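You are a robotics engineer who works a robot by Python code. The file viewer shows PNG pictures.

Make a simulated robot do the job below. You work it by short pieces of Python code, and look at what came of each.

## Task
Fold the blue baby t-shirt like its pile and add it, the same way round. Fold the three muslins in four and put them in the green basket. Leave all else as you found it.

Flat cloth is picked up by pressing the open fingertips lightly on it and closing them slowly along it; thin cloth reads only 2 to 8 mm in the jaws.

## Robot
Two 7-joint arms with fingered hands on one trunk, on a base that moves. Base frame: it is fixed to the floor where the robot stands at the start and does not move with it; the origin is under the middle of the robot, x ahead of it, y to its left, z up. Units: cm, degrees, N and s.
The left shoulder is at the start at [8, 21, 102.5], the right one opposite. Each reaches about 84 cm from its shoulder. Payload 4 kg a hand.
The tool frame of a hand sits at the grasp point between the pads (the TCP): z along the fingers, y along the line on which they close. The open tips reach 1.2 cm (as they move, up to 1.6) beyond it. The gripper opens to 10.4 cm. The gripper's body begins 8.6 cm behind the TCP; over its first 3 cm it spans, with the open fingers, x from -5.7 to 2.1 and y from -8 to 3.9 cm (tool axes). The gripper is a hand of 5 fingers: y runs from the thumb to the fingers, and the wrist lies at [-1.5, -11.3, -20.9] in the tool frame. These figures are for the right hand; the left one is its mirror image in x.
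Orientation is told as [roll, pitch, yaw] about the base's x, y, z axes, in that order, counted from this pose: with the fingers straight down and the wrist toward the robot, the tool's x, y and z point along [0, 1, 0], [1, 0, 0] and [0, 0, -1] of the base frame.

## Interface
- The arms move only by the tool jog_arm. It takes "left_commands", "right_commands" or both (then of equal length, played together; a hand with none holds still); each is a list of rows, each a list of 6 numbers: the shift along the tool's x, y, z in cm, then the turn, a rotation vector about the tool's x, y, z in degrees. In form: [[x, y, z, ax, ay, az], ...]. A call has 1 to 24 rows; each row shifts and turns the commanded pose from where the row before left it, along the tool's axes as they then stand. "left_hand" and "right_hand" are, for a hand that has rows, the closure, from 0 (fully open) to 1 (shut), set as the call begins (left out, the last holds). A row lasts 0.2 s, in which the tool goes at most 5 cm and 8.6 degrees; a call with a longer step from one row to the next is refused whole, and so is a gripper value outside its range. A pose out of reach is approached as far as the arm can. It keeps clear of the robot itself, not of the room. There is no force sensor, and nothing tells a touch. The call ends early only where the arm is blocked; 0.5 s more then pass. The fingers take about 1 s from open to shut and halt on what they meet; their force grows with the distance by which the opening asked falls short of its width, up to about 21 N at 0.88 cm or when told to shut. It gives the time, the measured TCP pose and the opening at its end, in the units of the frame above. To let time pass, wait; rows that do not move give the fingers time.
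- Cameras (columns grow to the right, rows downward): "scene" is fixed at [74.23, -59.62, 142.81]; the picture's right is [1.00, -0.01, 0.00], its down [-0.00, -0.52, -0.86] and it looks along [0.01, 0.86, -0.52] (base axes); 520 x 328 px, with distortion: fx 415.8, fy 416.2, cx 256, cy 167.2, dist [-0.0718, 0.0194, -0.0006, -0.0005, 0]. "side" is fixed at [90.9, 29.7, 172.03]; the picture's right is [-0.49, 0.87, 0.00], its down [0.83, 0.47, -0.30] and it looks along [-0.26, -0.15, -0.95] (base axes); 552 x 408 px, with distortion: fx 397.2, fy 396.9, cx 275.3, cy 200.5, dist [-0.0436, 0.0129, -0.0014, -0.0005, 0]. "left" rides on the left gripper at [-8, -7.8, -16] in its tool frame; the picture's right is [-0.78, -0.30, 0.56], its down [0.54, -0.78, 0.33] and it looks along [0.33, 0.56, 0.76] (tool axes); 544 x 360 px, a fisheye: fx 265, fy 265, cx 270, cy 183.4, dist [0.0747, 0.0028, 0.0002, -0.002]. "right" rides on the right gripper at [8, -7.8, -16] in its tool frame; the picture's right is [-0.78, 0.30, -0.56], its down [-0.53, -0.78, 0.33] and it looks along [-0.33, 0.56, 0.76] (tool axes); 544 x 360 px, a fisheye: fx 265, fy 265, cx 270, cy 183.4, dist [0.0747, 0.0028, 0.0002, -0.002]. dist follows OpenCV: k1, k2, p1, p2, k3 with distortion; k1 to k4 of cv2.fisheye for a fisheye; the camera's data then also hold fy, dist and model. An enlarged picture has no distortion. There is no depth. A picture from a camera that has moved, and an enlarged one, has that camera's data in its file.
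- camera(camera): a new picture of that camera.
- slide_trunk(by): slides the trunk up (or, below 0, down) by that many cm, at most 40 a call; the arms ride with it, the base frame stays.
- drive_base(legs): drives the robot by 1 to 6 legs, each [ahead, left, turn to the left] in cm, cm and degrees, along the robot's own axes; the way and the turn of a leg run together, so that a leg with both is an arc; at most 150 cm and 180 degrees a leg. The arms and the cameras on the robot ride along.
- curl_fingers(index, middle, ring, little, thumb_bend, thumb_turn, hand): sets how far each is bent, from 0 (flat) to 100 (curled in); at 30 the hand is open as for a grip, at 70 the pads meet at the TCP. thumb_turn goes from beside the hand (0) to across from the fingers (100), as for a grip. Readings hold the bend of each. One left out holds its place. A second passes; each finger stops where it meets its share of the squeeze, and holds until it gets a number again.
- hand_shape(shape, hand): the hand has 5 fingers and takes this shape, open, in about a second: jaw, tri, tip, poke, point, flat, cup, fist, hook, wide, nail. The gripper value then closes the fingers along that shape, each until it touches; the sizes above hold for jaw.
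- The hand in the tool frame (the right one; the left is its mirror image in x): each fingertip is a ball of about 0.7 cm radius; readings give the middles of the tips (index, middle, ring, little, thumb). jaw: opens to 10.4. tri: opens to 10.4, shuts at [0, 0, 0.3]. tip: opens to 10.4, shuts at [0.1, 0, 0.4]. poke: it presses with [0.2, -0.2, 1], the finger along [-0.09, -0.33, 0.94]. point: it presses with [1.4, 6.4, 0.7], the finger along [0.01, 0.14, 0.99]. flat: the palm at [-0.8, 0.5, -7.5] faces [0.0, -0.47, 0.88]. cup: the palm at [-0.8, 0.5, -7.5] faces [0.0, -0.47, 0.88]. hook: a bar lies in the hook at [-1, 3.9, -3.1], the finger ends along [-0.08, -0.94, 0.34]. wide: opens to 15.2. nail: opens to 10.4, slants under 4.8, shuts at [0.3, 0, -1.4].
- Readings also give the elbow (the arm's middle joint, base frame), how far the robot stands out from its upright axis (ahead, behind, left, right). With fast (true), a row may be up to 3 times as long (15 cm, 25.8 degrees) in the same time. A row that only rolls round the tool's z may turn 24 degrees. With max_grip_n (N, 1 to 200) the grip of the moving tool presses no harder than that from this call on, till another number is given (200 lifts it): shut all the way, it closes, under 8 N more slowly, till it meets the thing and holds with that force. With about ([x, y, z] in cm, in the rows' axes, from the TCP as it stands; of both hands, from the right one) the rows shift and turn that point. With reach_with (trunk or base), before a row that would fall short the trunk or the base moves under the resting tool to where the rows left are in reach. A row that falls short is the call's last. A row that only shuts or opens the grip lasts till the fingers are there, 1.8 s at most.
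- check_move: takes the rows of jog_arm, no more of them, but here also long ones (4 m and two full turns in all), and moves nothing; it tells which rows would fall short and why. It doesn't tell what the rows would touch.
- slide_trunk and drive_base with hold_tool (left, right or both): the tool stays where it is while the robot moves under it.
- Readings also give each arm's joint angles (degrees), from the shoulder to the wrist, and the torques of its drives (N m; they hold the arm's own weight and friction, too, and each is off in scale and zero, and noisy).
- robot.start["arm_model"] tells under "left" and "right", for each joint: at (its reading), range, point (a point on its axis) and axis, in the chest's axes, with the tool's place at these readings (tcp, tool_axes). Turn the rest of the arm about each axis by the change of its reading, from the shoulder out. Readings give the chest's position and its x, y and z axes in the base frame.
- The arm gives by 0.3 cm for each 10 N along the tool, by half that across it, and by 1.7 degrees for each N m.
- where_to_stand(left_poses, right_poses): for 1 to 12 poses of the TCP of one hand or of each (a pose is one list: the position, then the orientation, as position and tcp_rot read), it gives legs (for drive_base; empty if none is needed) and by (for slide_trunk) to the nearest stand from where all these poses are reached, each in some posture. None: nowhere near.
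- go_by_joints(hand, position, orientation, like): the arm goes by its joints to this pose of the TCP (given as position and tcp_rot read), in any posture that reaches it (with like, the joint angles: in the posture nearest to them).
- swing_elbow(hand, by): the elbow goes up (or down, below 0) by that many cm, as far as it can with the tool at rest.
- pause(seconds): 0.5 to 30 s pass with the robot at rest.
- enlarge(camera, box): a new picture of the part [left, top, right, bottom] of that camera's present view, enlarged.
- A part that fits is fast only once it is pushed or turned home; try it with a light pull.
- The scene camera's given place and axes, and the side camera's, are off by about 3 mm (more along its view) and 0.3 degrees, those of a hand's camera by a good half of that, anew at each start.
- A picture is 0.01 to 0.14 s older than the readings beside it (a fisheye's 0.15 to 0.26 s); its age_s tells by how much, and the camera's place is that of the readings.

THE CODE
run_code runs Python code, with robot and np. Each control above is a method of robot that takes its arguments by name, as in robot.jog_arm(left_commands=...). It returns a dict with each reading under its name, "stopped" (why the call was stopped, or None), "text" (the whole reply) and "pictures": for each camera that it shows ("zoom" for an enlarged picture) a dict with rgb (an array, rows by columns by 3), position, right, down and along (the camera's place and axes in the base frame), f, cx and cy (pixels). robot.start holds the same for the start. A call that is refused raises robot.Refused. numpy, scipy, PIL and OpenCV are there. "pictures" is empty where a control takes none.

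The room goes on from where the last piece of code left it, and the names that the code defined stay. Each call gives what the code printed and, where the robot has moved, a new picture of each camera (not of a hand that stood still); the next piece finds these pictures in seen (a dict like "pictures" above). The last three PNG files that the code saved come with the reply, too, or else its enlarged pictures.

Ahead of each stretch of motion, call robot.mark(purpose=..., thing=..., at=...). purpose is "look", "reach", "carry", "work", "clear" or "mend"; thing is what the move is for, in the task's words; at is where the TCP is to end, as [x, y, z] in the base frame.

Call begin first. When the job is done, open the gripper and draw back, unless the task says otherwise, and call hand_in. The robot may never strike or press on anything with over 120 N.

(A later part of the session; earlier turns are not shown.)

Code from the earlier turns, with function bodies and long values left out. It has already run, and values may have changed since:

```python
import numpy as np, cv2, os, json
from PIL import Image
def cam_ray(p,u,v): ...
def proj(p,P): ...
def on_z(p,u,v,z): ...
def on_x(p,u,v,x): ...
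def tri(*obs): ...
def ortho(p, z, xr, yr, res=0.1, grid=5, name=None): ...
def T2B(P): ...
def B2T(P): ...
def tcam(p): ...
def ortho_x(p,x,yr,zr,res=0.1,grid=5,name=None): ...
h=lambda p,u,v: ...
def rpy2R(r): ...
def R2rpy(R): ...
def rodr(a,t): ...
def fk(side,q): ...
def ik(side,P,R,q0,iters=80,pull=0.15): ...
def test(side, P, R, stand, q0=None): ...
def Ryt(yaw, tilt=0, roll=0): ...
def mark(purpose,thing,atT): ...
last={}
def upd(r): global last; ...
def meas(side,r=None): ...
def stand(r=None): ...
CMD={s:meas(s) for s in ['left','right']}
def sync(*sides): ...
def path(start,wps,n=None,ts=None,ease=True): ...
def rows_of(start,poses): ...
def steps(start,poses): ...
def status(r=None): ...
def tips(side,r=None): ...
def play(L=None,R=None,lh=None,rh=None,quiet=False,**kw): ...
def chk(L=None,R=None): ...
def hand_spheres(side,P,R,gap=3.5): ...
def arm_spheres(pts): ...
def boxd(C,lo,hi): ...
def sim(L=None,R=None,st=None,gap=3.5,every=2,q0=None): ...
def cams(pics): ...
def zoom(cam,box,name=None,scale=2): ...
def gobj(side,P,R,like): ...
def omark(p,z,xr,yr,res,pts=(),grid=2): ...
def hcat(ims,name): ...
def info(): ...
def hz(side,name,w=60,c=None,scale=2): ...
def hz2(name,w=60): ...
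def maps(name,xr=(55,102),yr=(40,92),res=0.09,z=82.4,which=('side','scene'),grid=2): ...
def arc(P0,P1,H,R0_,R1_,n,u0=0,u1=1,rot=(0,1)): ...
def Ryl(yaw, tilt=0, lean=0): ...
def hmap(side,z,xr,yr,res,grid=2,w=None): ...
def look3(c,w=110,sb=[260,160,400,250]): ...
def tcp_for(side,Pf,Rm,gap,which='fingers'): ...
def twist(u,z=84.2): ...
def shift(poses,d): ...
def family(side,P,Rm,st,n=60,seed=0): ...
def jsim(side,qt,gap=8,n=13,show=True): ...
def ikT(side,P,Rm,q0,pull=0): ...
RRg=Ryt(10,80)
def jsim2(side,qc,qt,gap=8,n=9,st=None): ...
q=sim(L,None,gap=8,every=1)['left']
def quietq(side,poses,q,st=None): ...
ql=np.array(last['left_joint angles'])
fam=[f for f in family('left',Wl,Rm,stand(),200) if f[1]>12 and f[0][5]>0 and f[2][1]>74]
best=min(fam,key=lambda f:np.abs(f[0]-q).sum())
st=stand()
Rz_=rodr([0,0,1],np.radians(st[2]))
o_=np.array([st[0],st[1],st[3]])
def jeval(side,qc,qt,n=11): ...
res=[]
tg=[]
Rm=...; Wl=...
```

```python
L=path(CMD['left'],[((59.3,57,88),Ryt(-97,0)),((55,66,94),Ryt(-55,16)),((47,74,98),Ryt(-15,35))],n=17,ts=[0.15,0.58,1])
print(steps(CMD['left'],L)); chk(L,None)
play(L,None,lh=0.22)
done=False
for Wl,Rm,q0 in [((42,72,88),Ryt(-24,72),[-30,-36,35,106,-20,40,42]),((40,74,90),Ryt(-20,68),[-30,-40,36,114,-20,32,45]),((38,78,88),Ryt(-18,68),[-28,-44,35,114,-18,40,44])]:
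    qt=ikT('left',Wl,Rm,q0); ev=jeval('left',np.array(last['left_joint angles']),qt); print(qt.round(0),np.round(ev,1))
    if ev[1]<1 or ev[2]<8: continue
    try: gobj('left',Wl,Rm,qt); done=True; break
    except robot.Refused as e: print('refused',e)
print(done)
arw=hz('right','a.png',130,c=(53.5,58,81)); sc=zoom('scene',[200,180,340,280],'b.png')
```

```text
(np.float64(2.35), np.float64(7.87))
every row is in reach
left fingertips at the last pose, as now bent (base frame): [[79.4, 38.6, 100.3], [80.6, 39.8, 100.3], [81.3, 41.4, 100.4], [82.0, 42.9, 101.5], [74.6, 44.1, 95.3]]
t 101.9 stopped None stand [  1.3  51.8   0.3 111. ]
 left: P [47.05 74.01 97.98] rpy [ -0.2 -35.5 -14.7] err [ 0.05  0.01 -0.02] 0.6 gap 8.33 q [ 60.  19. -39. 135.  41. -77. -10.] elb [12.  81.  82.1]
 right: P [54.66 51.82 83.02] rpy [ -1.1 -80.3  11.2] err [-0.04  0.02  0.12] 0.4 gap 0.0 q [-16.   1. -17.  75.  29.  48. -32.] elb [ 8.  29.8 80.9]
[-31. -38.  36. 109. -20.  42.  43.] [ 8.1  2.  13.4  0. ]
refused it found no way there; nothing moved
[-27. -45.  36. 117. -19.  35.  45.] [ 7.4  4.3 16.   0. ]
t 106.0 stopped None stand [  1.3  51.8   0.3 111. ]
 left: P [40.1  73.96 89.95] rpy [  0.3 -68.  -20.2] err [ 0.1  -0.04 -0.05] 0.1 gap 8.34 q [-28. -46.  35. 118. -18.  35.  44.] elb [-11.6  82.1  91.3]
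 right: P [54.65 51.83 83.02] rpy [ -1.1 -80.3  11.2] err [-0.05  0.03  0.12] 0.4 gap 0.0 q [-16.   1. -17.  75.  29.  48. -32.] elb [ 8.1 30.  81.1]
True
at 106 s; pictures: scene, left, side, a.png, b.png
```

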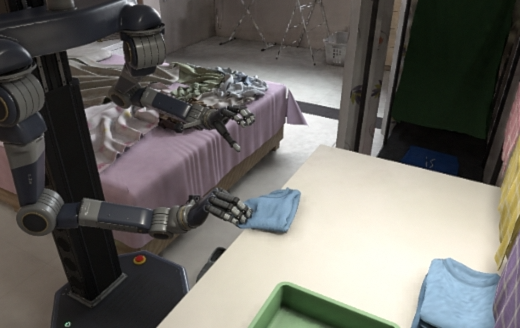

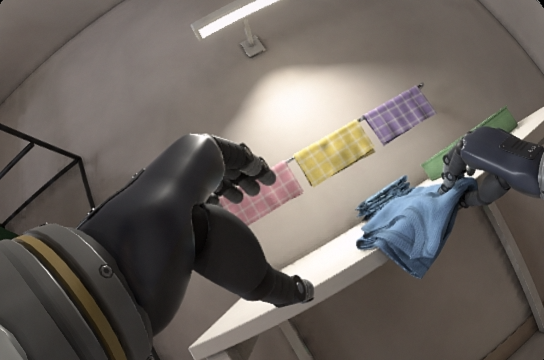

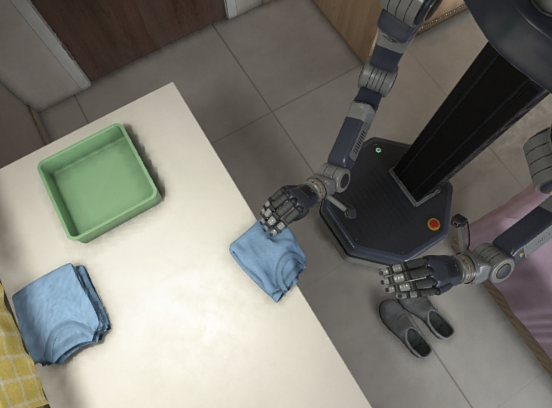

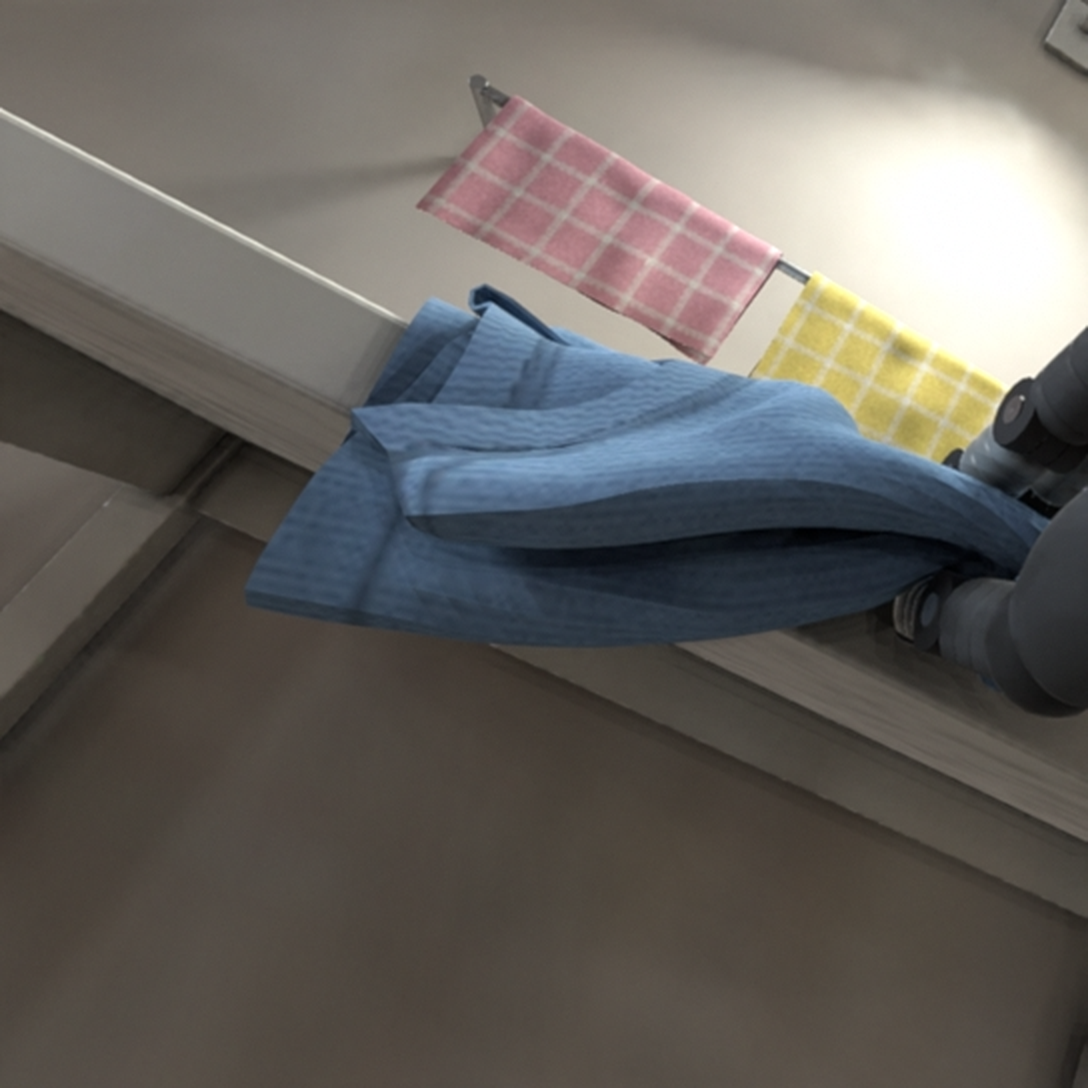

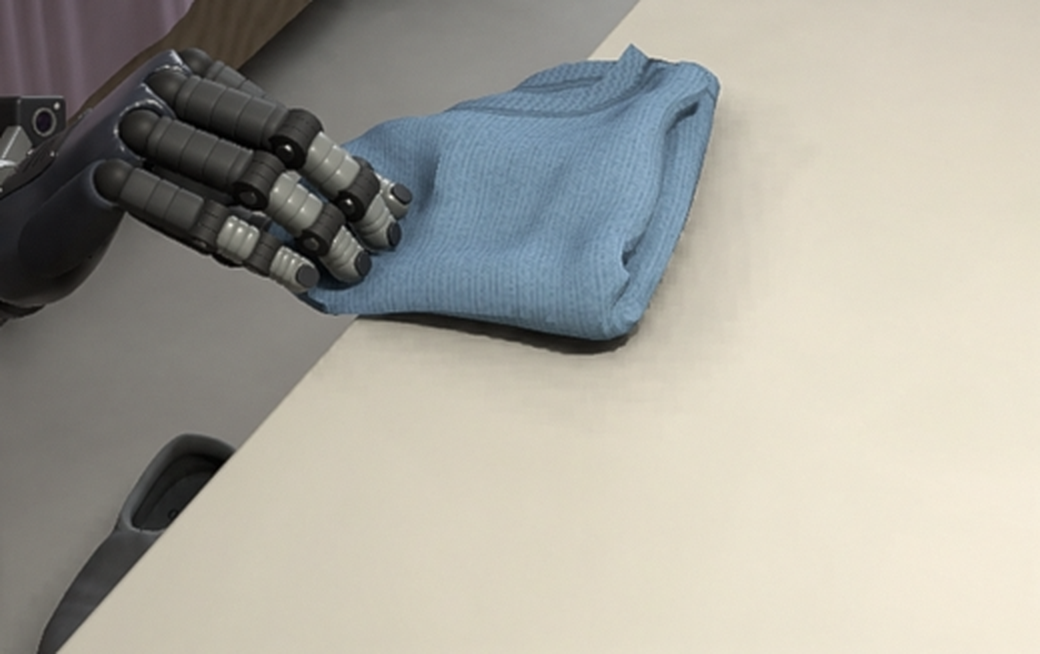

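```python
al=hz('left',None,60,c=(54,60,80)); Image.fromarray(al['rgb']).save('c.png')
RLg=Ryt(-38,86)
tt=np.array([0,-5.9,0.22])
wl=[(np.array(p)-RLg@tt,RLg) for p in [(50,64,75.9),(55.4,60.2,76.0),(55.1,60.2,77.8),(55.0,60.2,80.0)]]
L=path(CMD['left'],wl[:2],n=10,ts=[0.62,1])
L2=path(L[-1],wl[2:],n=4)
sim(L+L2,None,gap=10.4,every=1); chk(L+L2,None)
play(L,None,lh=0); info()
arw=hz('right','a.png',130,c=(53.5,58,80)); al=hz('left','b.png',110,c=(54,59,80))
```

```text
{'left table': (2.4, 10), 'right table': (4.3, 13), 'arms': (2.1, 12)} {'left': array([-42.,   7.,  51.,  72., -48.,  64.,  52.]), 'right': array([-17.,   2., -17.,  74.,  30.,  48., -32.])}
every row is in reach
left fingertips at the last pose, as now bent (base frame): [[77.2, 24.6, 90.6], [78.8, 25.3, 90.6], [80.1, 26.3, 90.7], [81.0, 28.3, 90.8], [77.4, 25.6, 81.1]]
t 109.1 stopped None stand [  1.3  51.7   0.3 111. ]
 left: P [55.51 60.21 81.88] rpy [  0.7 -86.  -38.7] err [-0.04  0.13 -0.02] 0.0 gap 9.53 q [-41.  10.  56.  62. -51.  72.  48.] elb [11.1 68.7 81.4]
 right: P [54.67 51.82 83.02] rpy [ -1.1 -80.3  11.1] err [-0.03  0.02  0.12] 0.4 gap 0.0 q [-16.   1. -17.  75.  29.  48. -32.] elb [ 8.1 29.8 81. ]
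left tips [[55.64 59.29 87.66] [56.92 60.6  87.74] [57.49 62.05 87.89] [55.25 60.41 75.99]] bend [30.0, 30.0, 30.0, 30.0, 35.0, 97.0] tq [0.58, 6.07, 0.73, 5.87, 0.58, 0.98, -0.01]
right tips [[55.08 52.63 83.3 ] [55.59 50.8  83.48] [55.26 49.12 83.15] [54.72 51.82 81.31]] bend [67.0, 70.0, 71.0, 71.0, 70.0, 100.0] tq [-0.45, 3.0, 0.24, 4.49, -0.1, 0.19, 0.02]
at 110 s; pictures: scene, left, side, c.png, a.png, b.png
```

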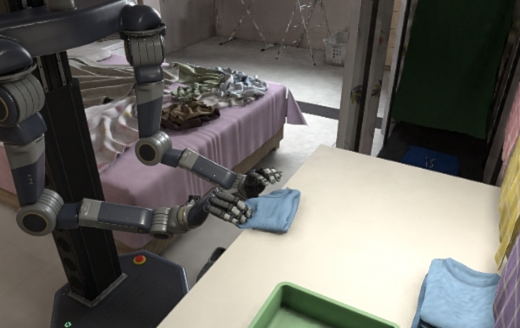

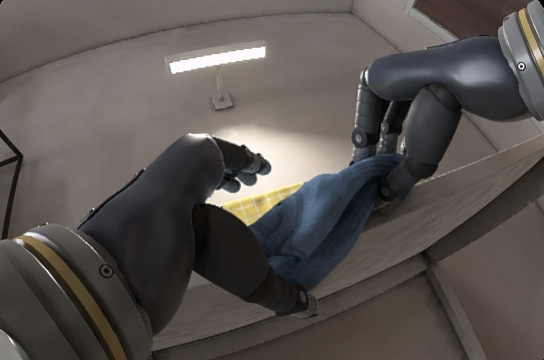

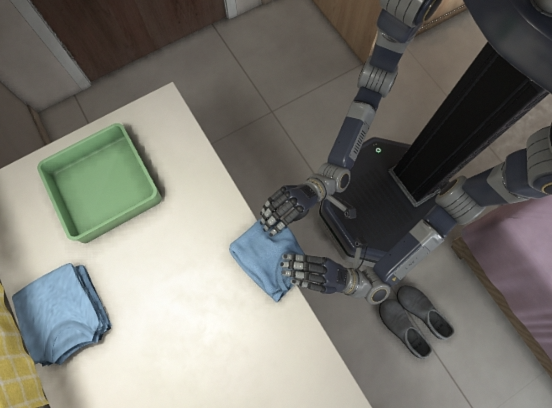

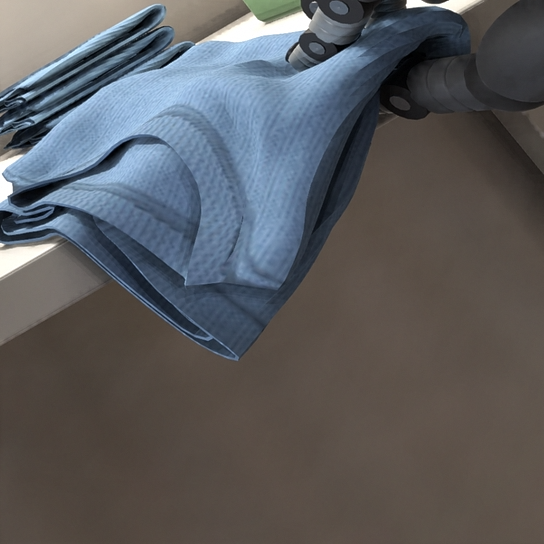

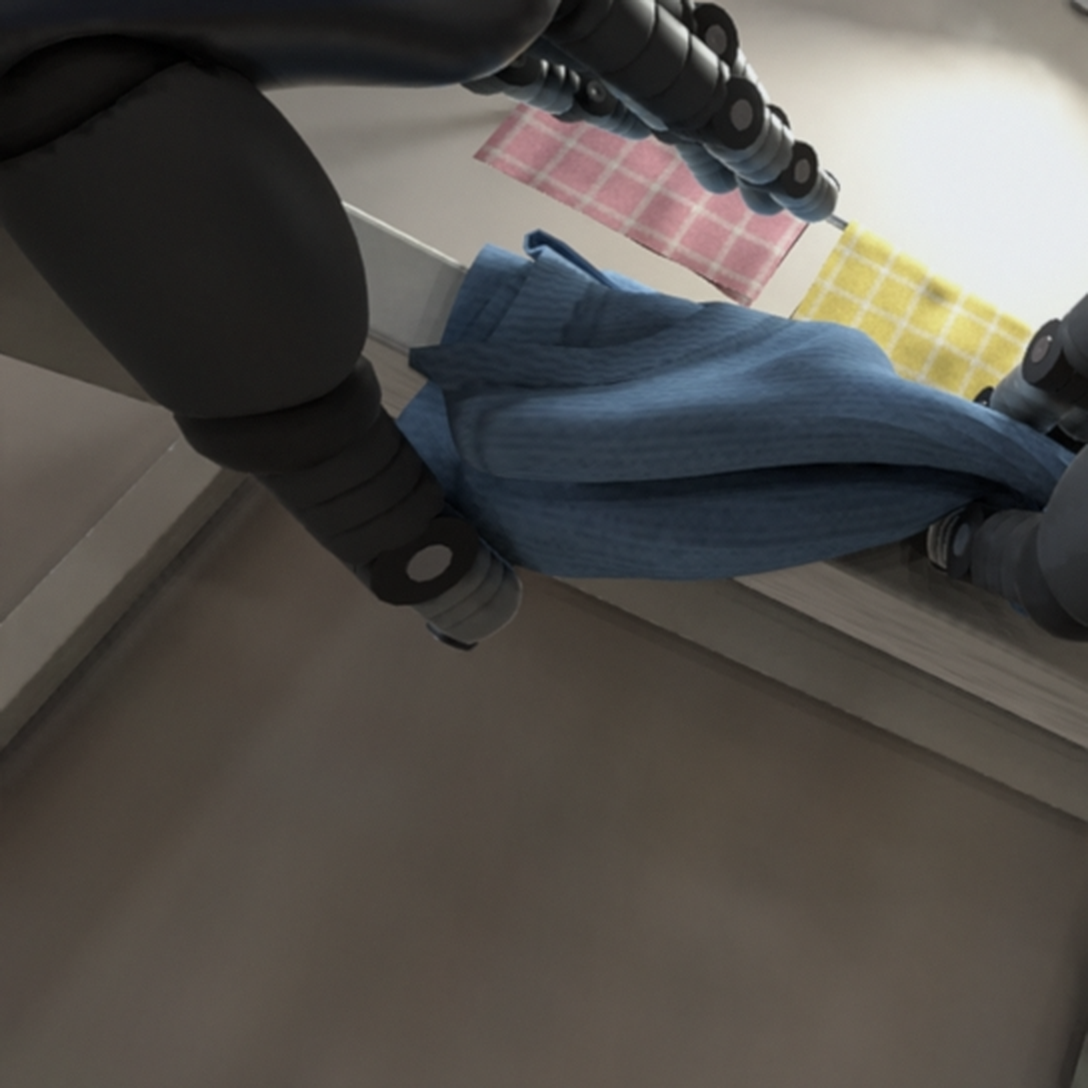

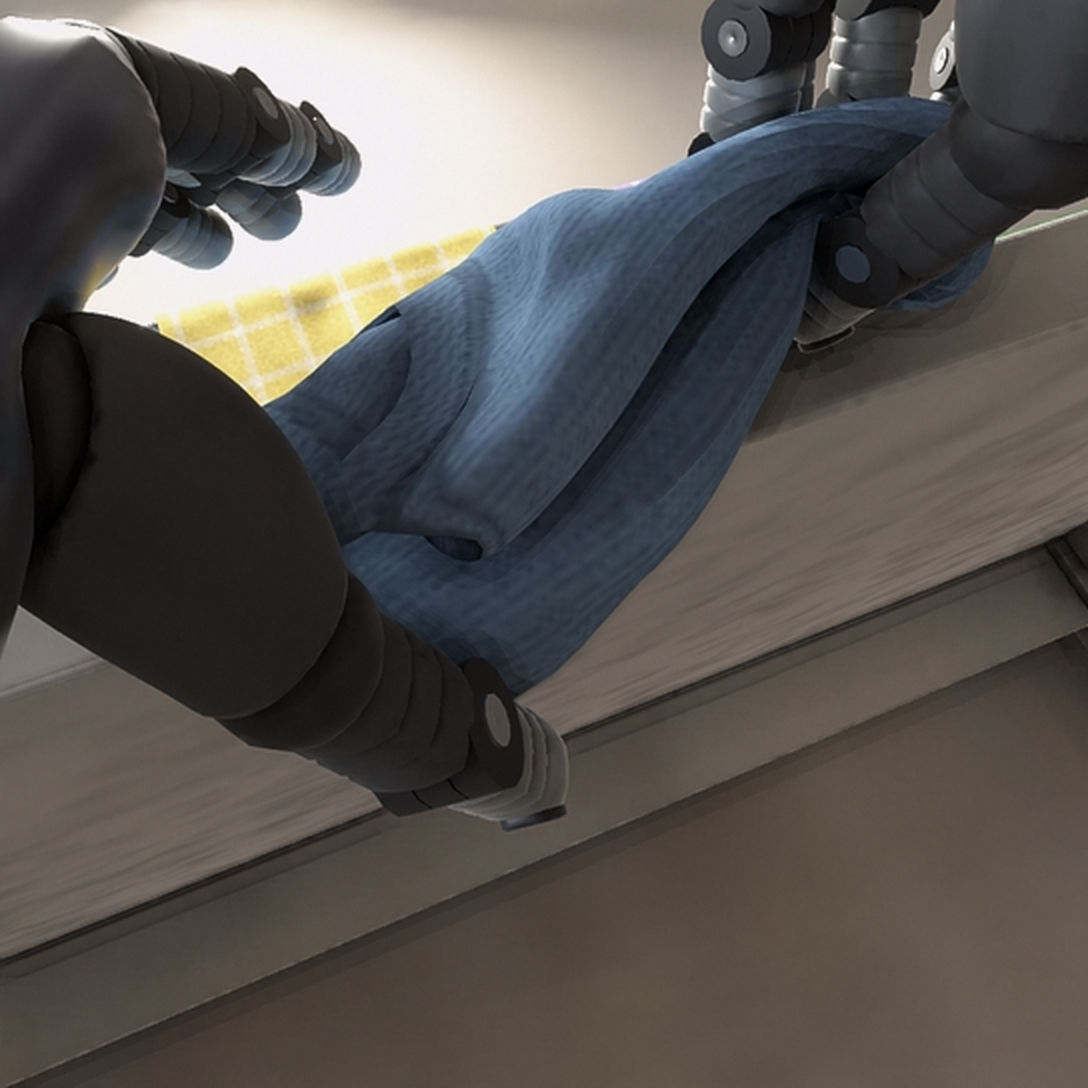

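```python
im=cv2.resize(al['rgb'],None,fx=2,fy=2,interpolation=cv2.INTER_CUBIC)
for (u,v) in [(530,568),(580,578),(680,580),(780,565)]:
    for x,col in zip((53,54,55),[(255,0,0),(0,255,0),(255,255,0)]):
        P=on_x(arw,u/2,v/2,x); uv=proj(al,P)[0]*2; cv2.circle(im,(int(uv[0]),int(uv[1])),5,col,-1)
    print(on_x(arw,u/2,v/2,54))
Image.fromarray(im).save('a.png')
```

```text
[54.  59.6 77.2]
[54.  58.7 77.4]
[54.  57.  78.1]
[54.  55.4 79.2]
at 110 s; pictures: a.png
```

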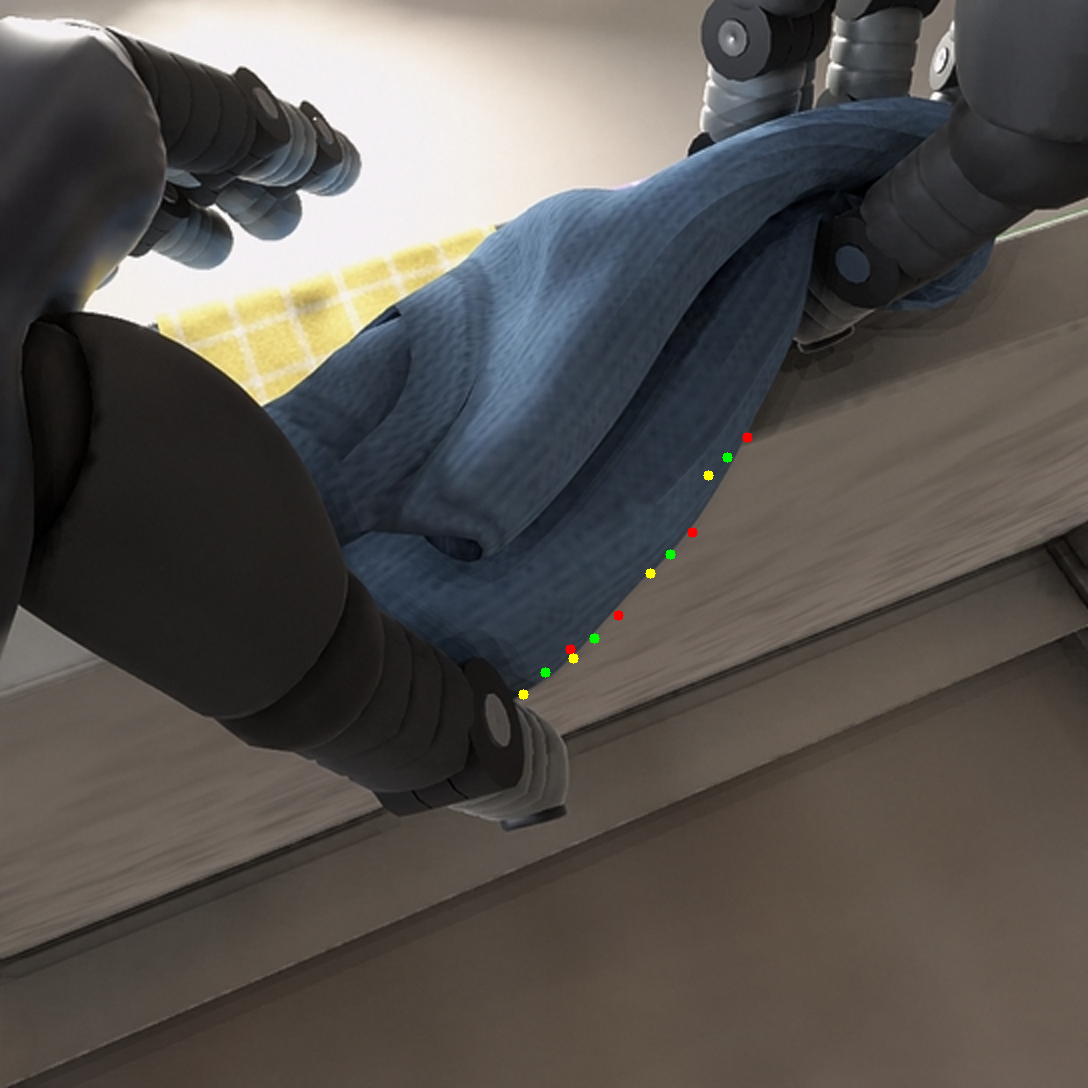

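```python
tt=np.array(last['left_fingertips'][4]); sync('left')
wl=[(np.array(p)-RLg@tt,RLg) for p in [(56.7,60.0,76.1),(56.3,60.0,77.7),(55.15,60.1,78.5),(55.0,60.2,80.2)]]
L=path(CMD['left'],wl,n=7,ease=False)
play(L,None); info()
arw=hz('right','a.png',130,c=(53.5,58,80)); al=hz('left','b.png',110,c=(54,59,81))
```

```text
t 113.8 stopped None stand [  1.3  51.7   0.3 111. ]
 left: P [55.29 59.88 86.09] rpy [  0.4 -86.  -38.4] err [ 0.03 -0.13 -0.  ] 0.0 gap 9.53 q [-44.   7.  54.  73. -48.  64.  51.] elb [ 9.6 69.9 80.9]
 right: P [54.67 51.82 83.02] rpy [ -1.1 -80.3  11. ] err [-0.03  0.02  0.12] 0.4 gap 0.0 q [-16.   1. -17.  75.  29.  48. -32.] elb [ 8.2 29.9 80.9]
left tips [[55.43 58.96 91.87] [56.7  60.28 91.95] [57.27 61.72 92.1 ] [55.03 60.08 80.2 ]] bend [30.0, 30.0, 30.0, 30.0, 35.0, 97.0] tq [0.05, 5.48, 0.84, 6.63, 0.62, 0.81, -0.02]
right tips [[55.08 52.63 83.3 ] [55.58 50.8  83.48] [55.25 49.12 83.15] [54.72 51.82 81.31]] bend [67.0, 70.0, 71.0, 71.0, 70.0, 100.0] tq [-0.34, 3.55, 0.57, 4.34, -0.14, 0.17, -0.01]
at 115 s; pictures: scene, left, side, a.png, b.png
```

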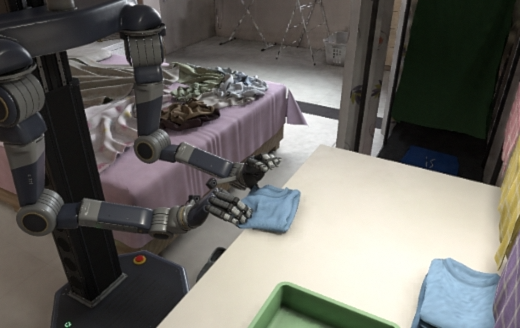

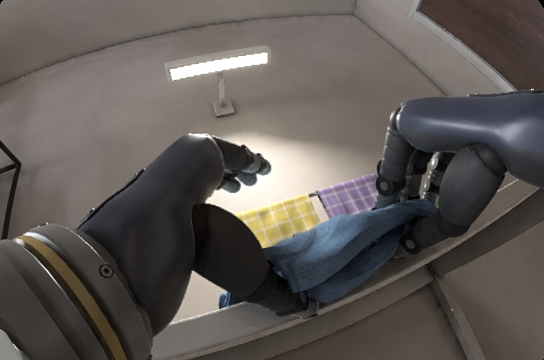

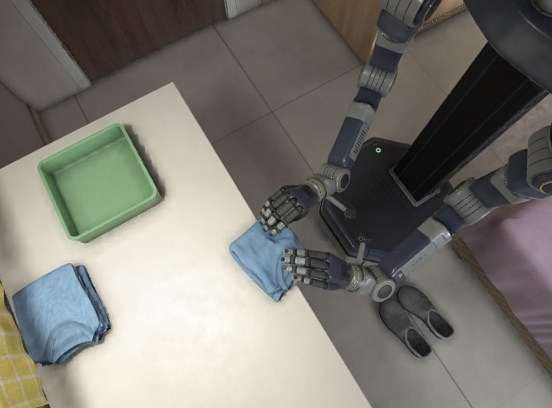

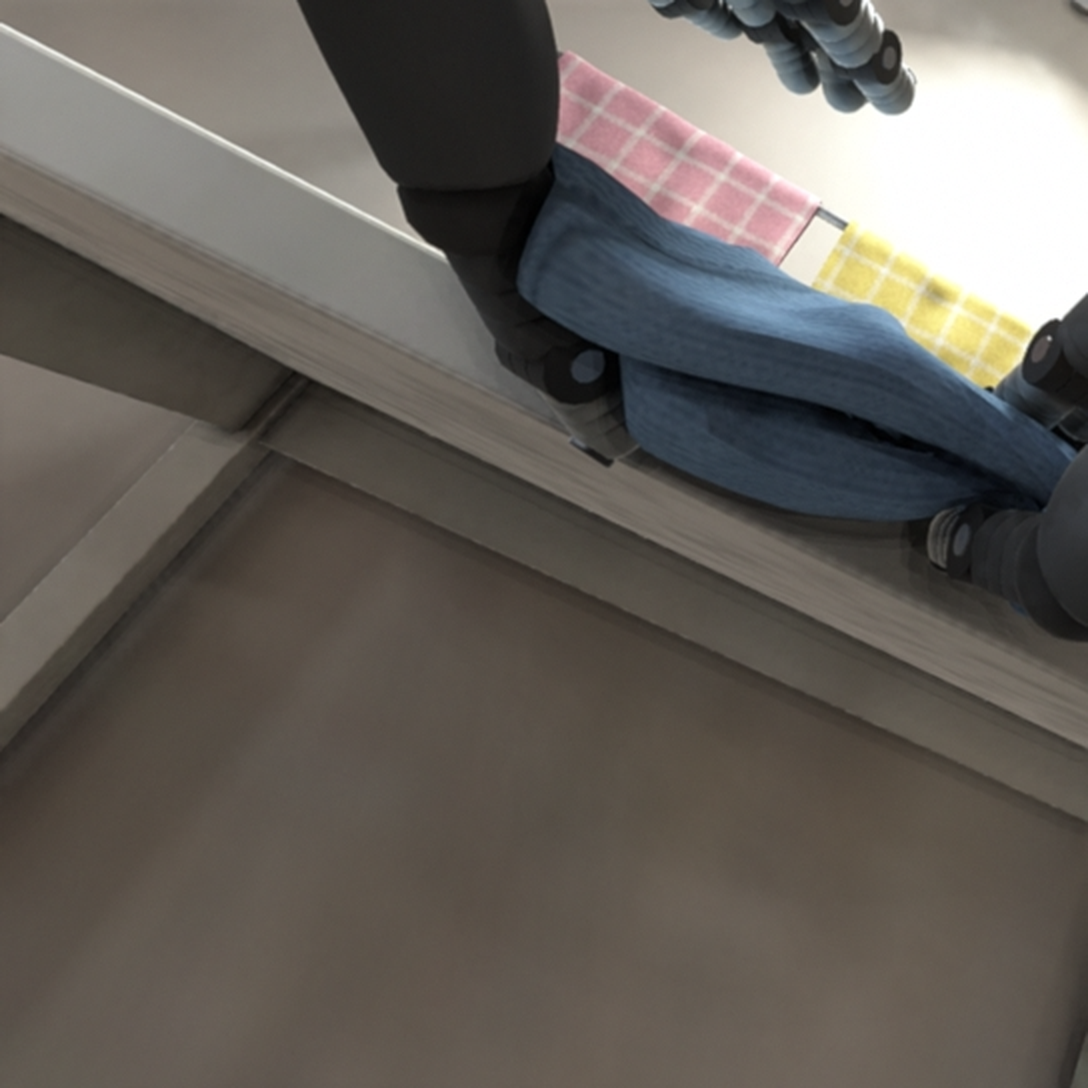

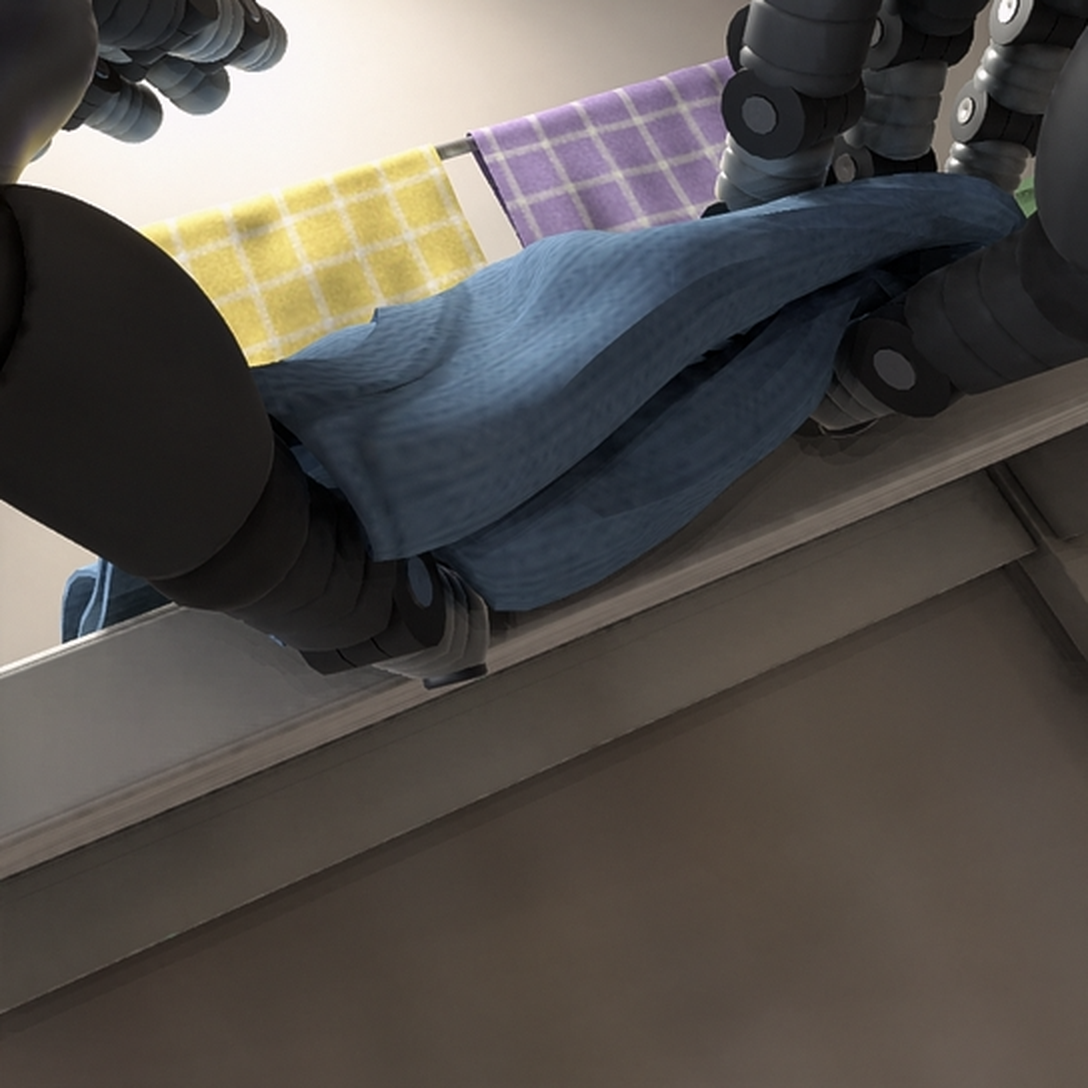

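```python
RLg=Ryt(-38,80)
L=path(CMD['left'],[((54.9,60.0,84.6),Ryt(-38,84)),((54.7,60.1,83.2),RLg)],n=6,ease=False)
play(L+L[-1:]*3,None,lh=1,max_grip_n=14); info()
arw=hz('right','a.png',130,c=(53.5,58,82)); z=zoom('side',[220,205,325,310],'b.png'); sc=zoom('scene',[200,170,340,270],'c.png')
```

```text
t 118.9 stopped None stand [  1.3  51.7   0.3 111. ]
 left: P [54.77 59.92 83.21] rpy [ -0.9 -80.1 -37. ] err [ 0.07 -0.18  0.01] 0.2 gap 3.59 q [-45.   3.  52.  74. -49.  60.  52.] elb [ 8.5 71.4 81.3]
 right: P [54.67 51.82 83.02] rpy [ -1.1 -80.3  11.1] err [-0.03  0.02  0.12] 0.4 gap 0.0 q [-16.   1. -17.  75.  29.  48. -32.] elb [ 8.2 29.9 80.9]
left tips [[54.98 58.95 85.11] [56.11 60.25 85.7 ] [56.77 61.74 85.8 ] [54.5  60.03 80.35]] bend [60.0, 55.0, 56.0, 60.0, 54.0, 100.0] tq [0.73, 5.22, 1.06, 6.6, 0.59, 0.94, 0.05]
right tips [[55.08 52.63 83.3 ] [55.59 50.8  83.48] [55.26 49.12 83.15] [54.72 51.82 81.31]] bend [67.0, 70.0, 71.0, 71.0, 70.0, 100.0] tq [-0.58, 3.51, 0.5, 4.39, -0.09, 0.17, -0.01]
at 120 s; pictures: scene, left, side, a.png, b.png, c.png
```

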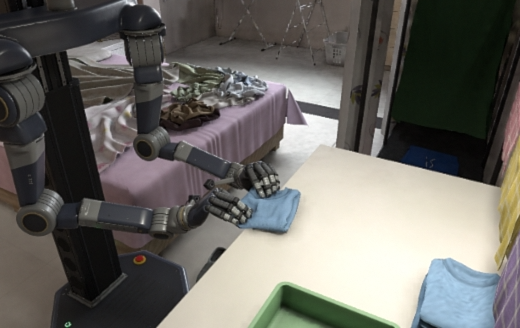

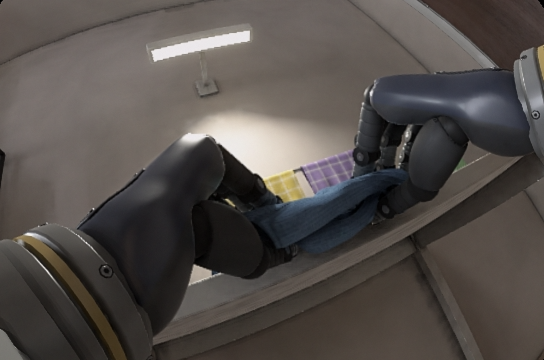

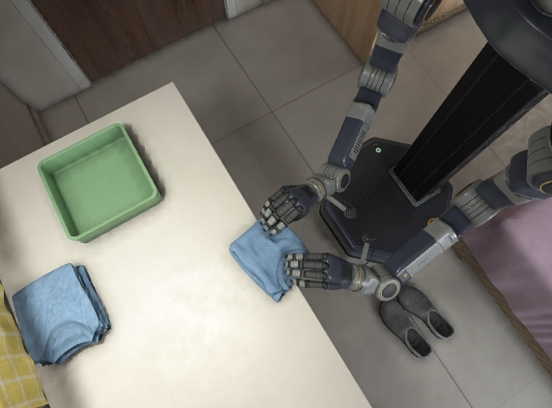

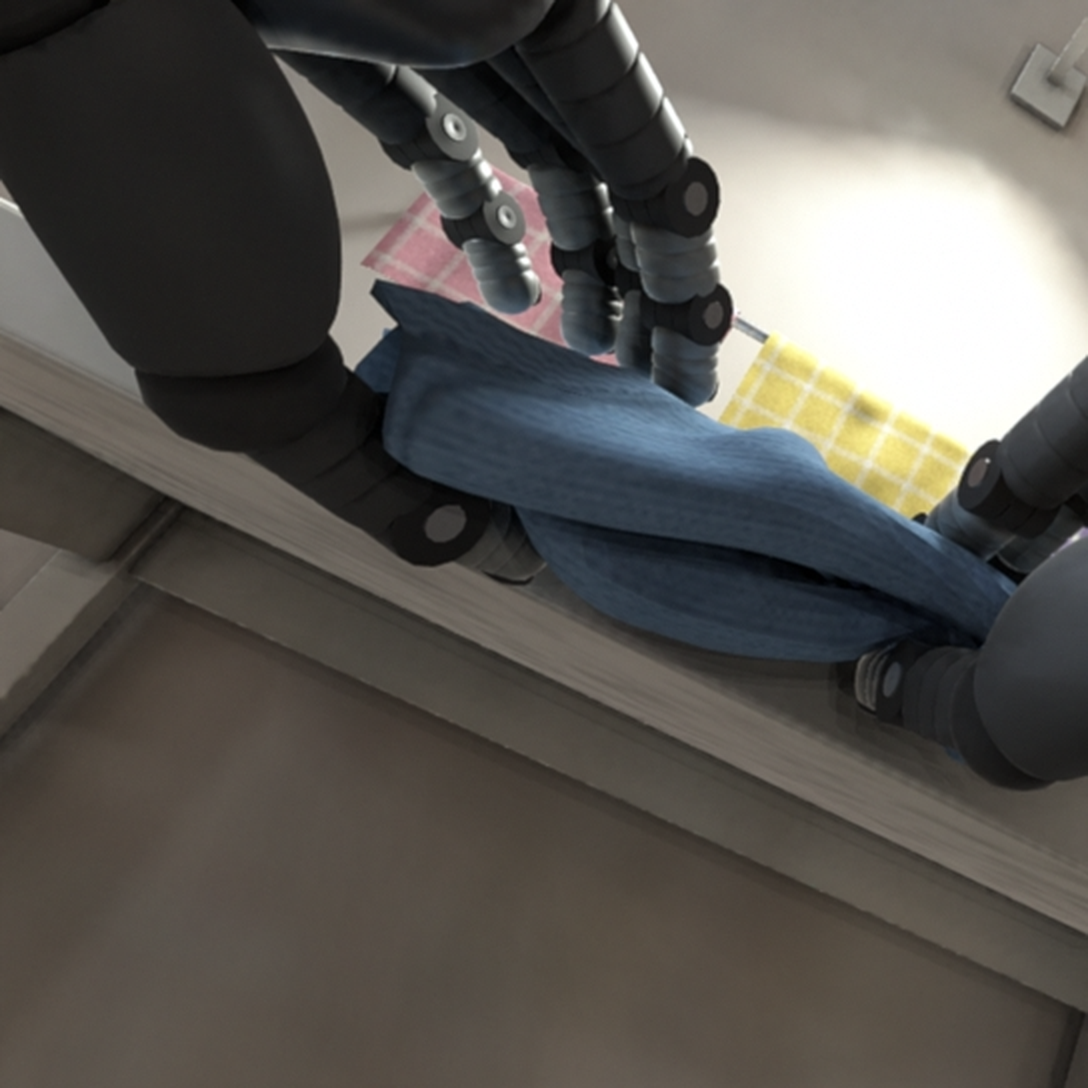

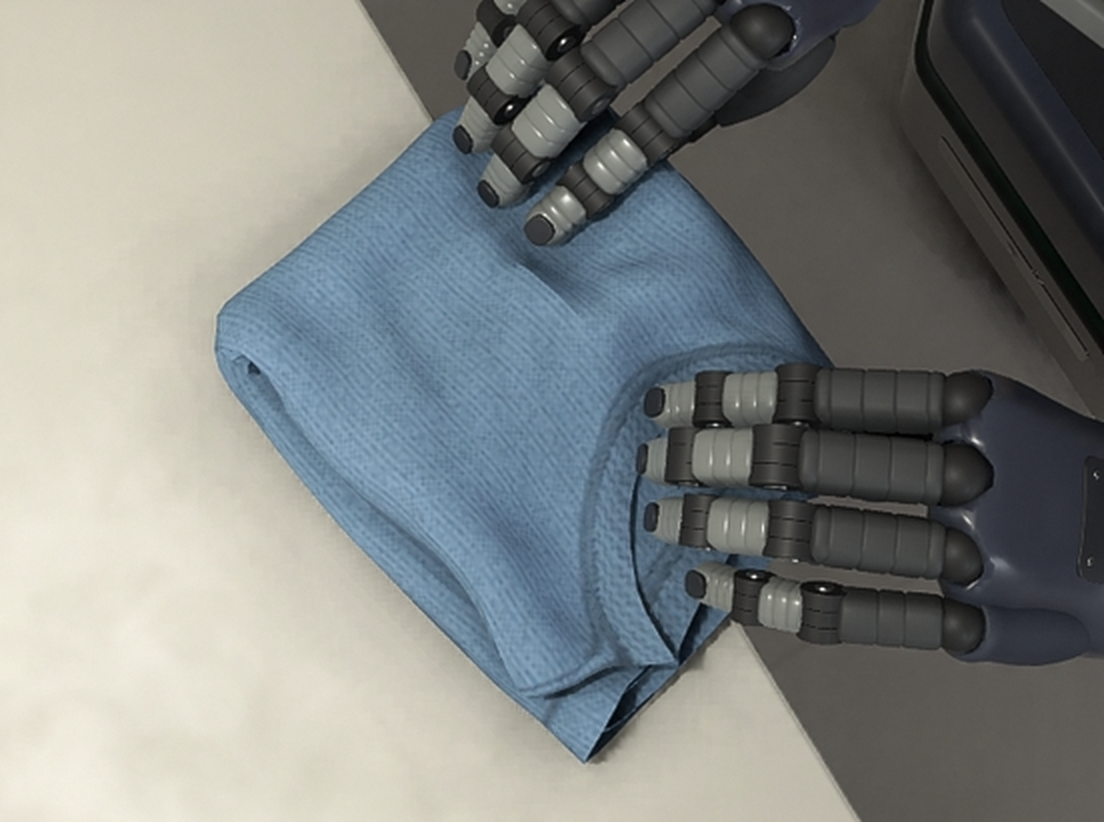

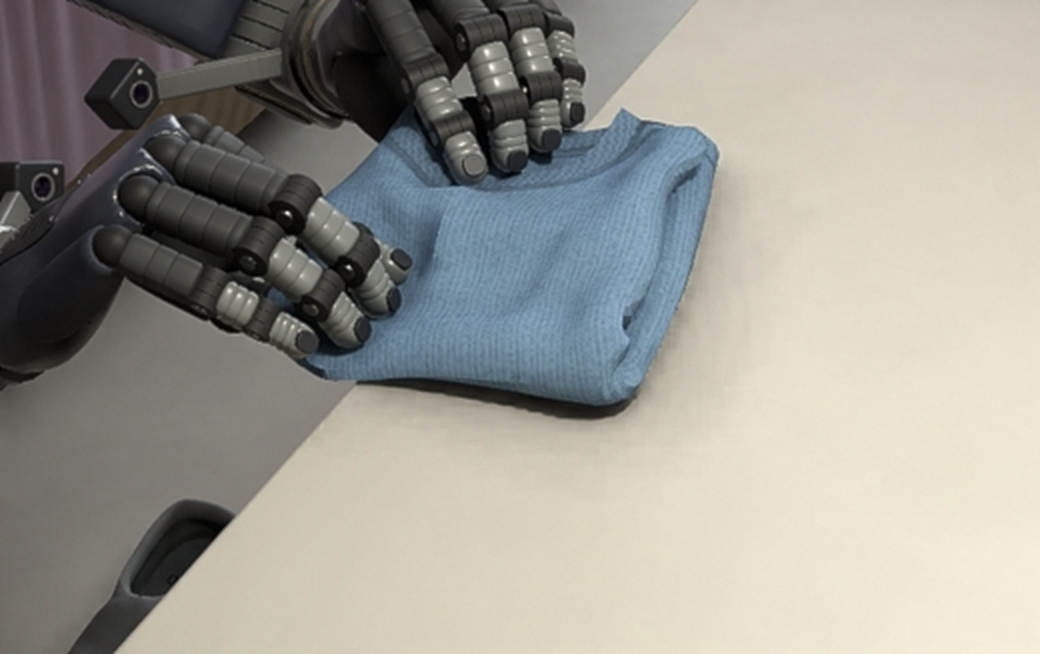

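```python
L=path(CMD['left'],[((54.7,60.1,83.5),RLg)],n=2); R=path(CMD['right'],[((54.7,51.8,83.4),RRg)],n=2)
play(L+L[-1:]*3,R,lh=1,rh=1,max_grip_n=18); info()
arw=hz('right','a.png',130,c=(53.5,58,82)); al=hz('left','b.png',110,c=(54,57,82)); sc=zoom('scene',[200,170,340,270],'c.png')
```

```text
t 121.8 stopped None stand [  1.4  51.8   0.3 111.1]
 left: P [54.61 60.11 83.45] rpy [ -1.1 -80.2 -36.8] err [-0.09  0.01 -0.05] 0.3 gap 0.0 q [-45.   3.  52.  75. -49.  59.  52.] elb [ 8.4 71.6 80.7]
 right: P [54.54 51.84 83.37] rpy [ -1.2 -79.9  11.2] err [-0.16  0.04 -0.03] 0.2 gap 0.0 q [-16.   1. -17.  76.  30.  47. -33.] elb [ 7.9 29.7 80.8]
left tips [[54.36 58.92 83.77] [55.72 60.62 83.79] [56.34 62.2  83.43] [54.71 59.83 82.03]] bend [67.0, 70.0, 71.0, 72.0, 70.0, 100.0] tq [0.51, 4.63, 0.95, 6.2, 0.6, 0.95, -0.01]
right tips [[54.95 52.17 83.56] [55.3  50.96 83.74] [55.16 49.11 83.48] [54.63 51.65 81.69]] bend [68.0, 70.0, 71.0, 71.0, 69.0, 100.0] tq [-0.73, 5.01, 0.46, 5.58, -0.33, 1.02, 0.09]
at 122 s; pictures: scene, right, side, a.png, b.png, c.png
```

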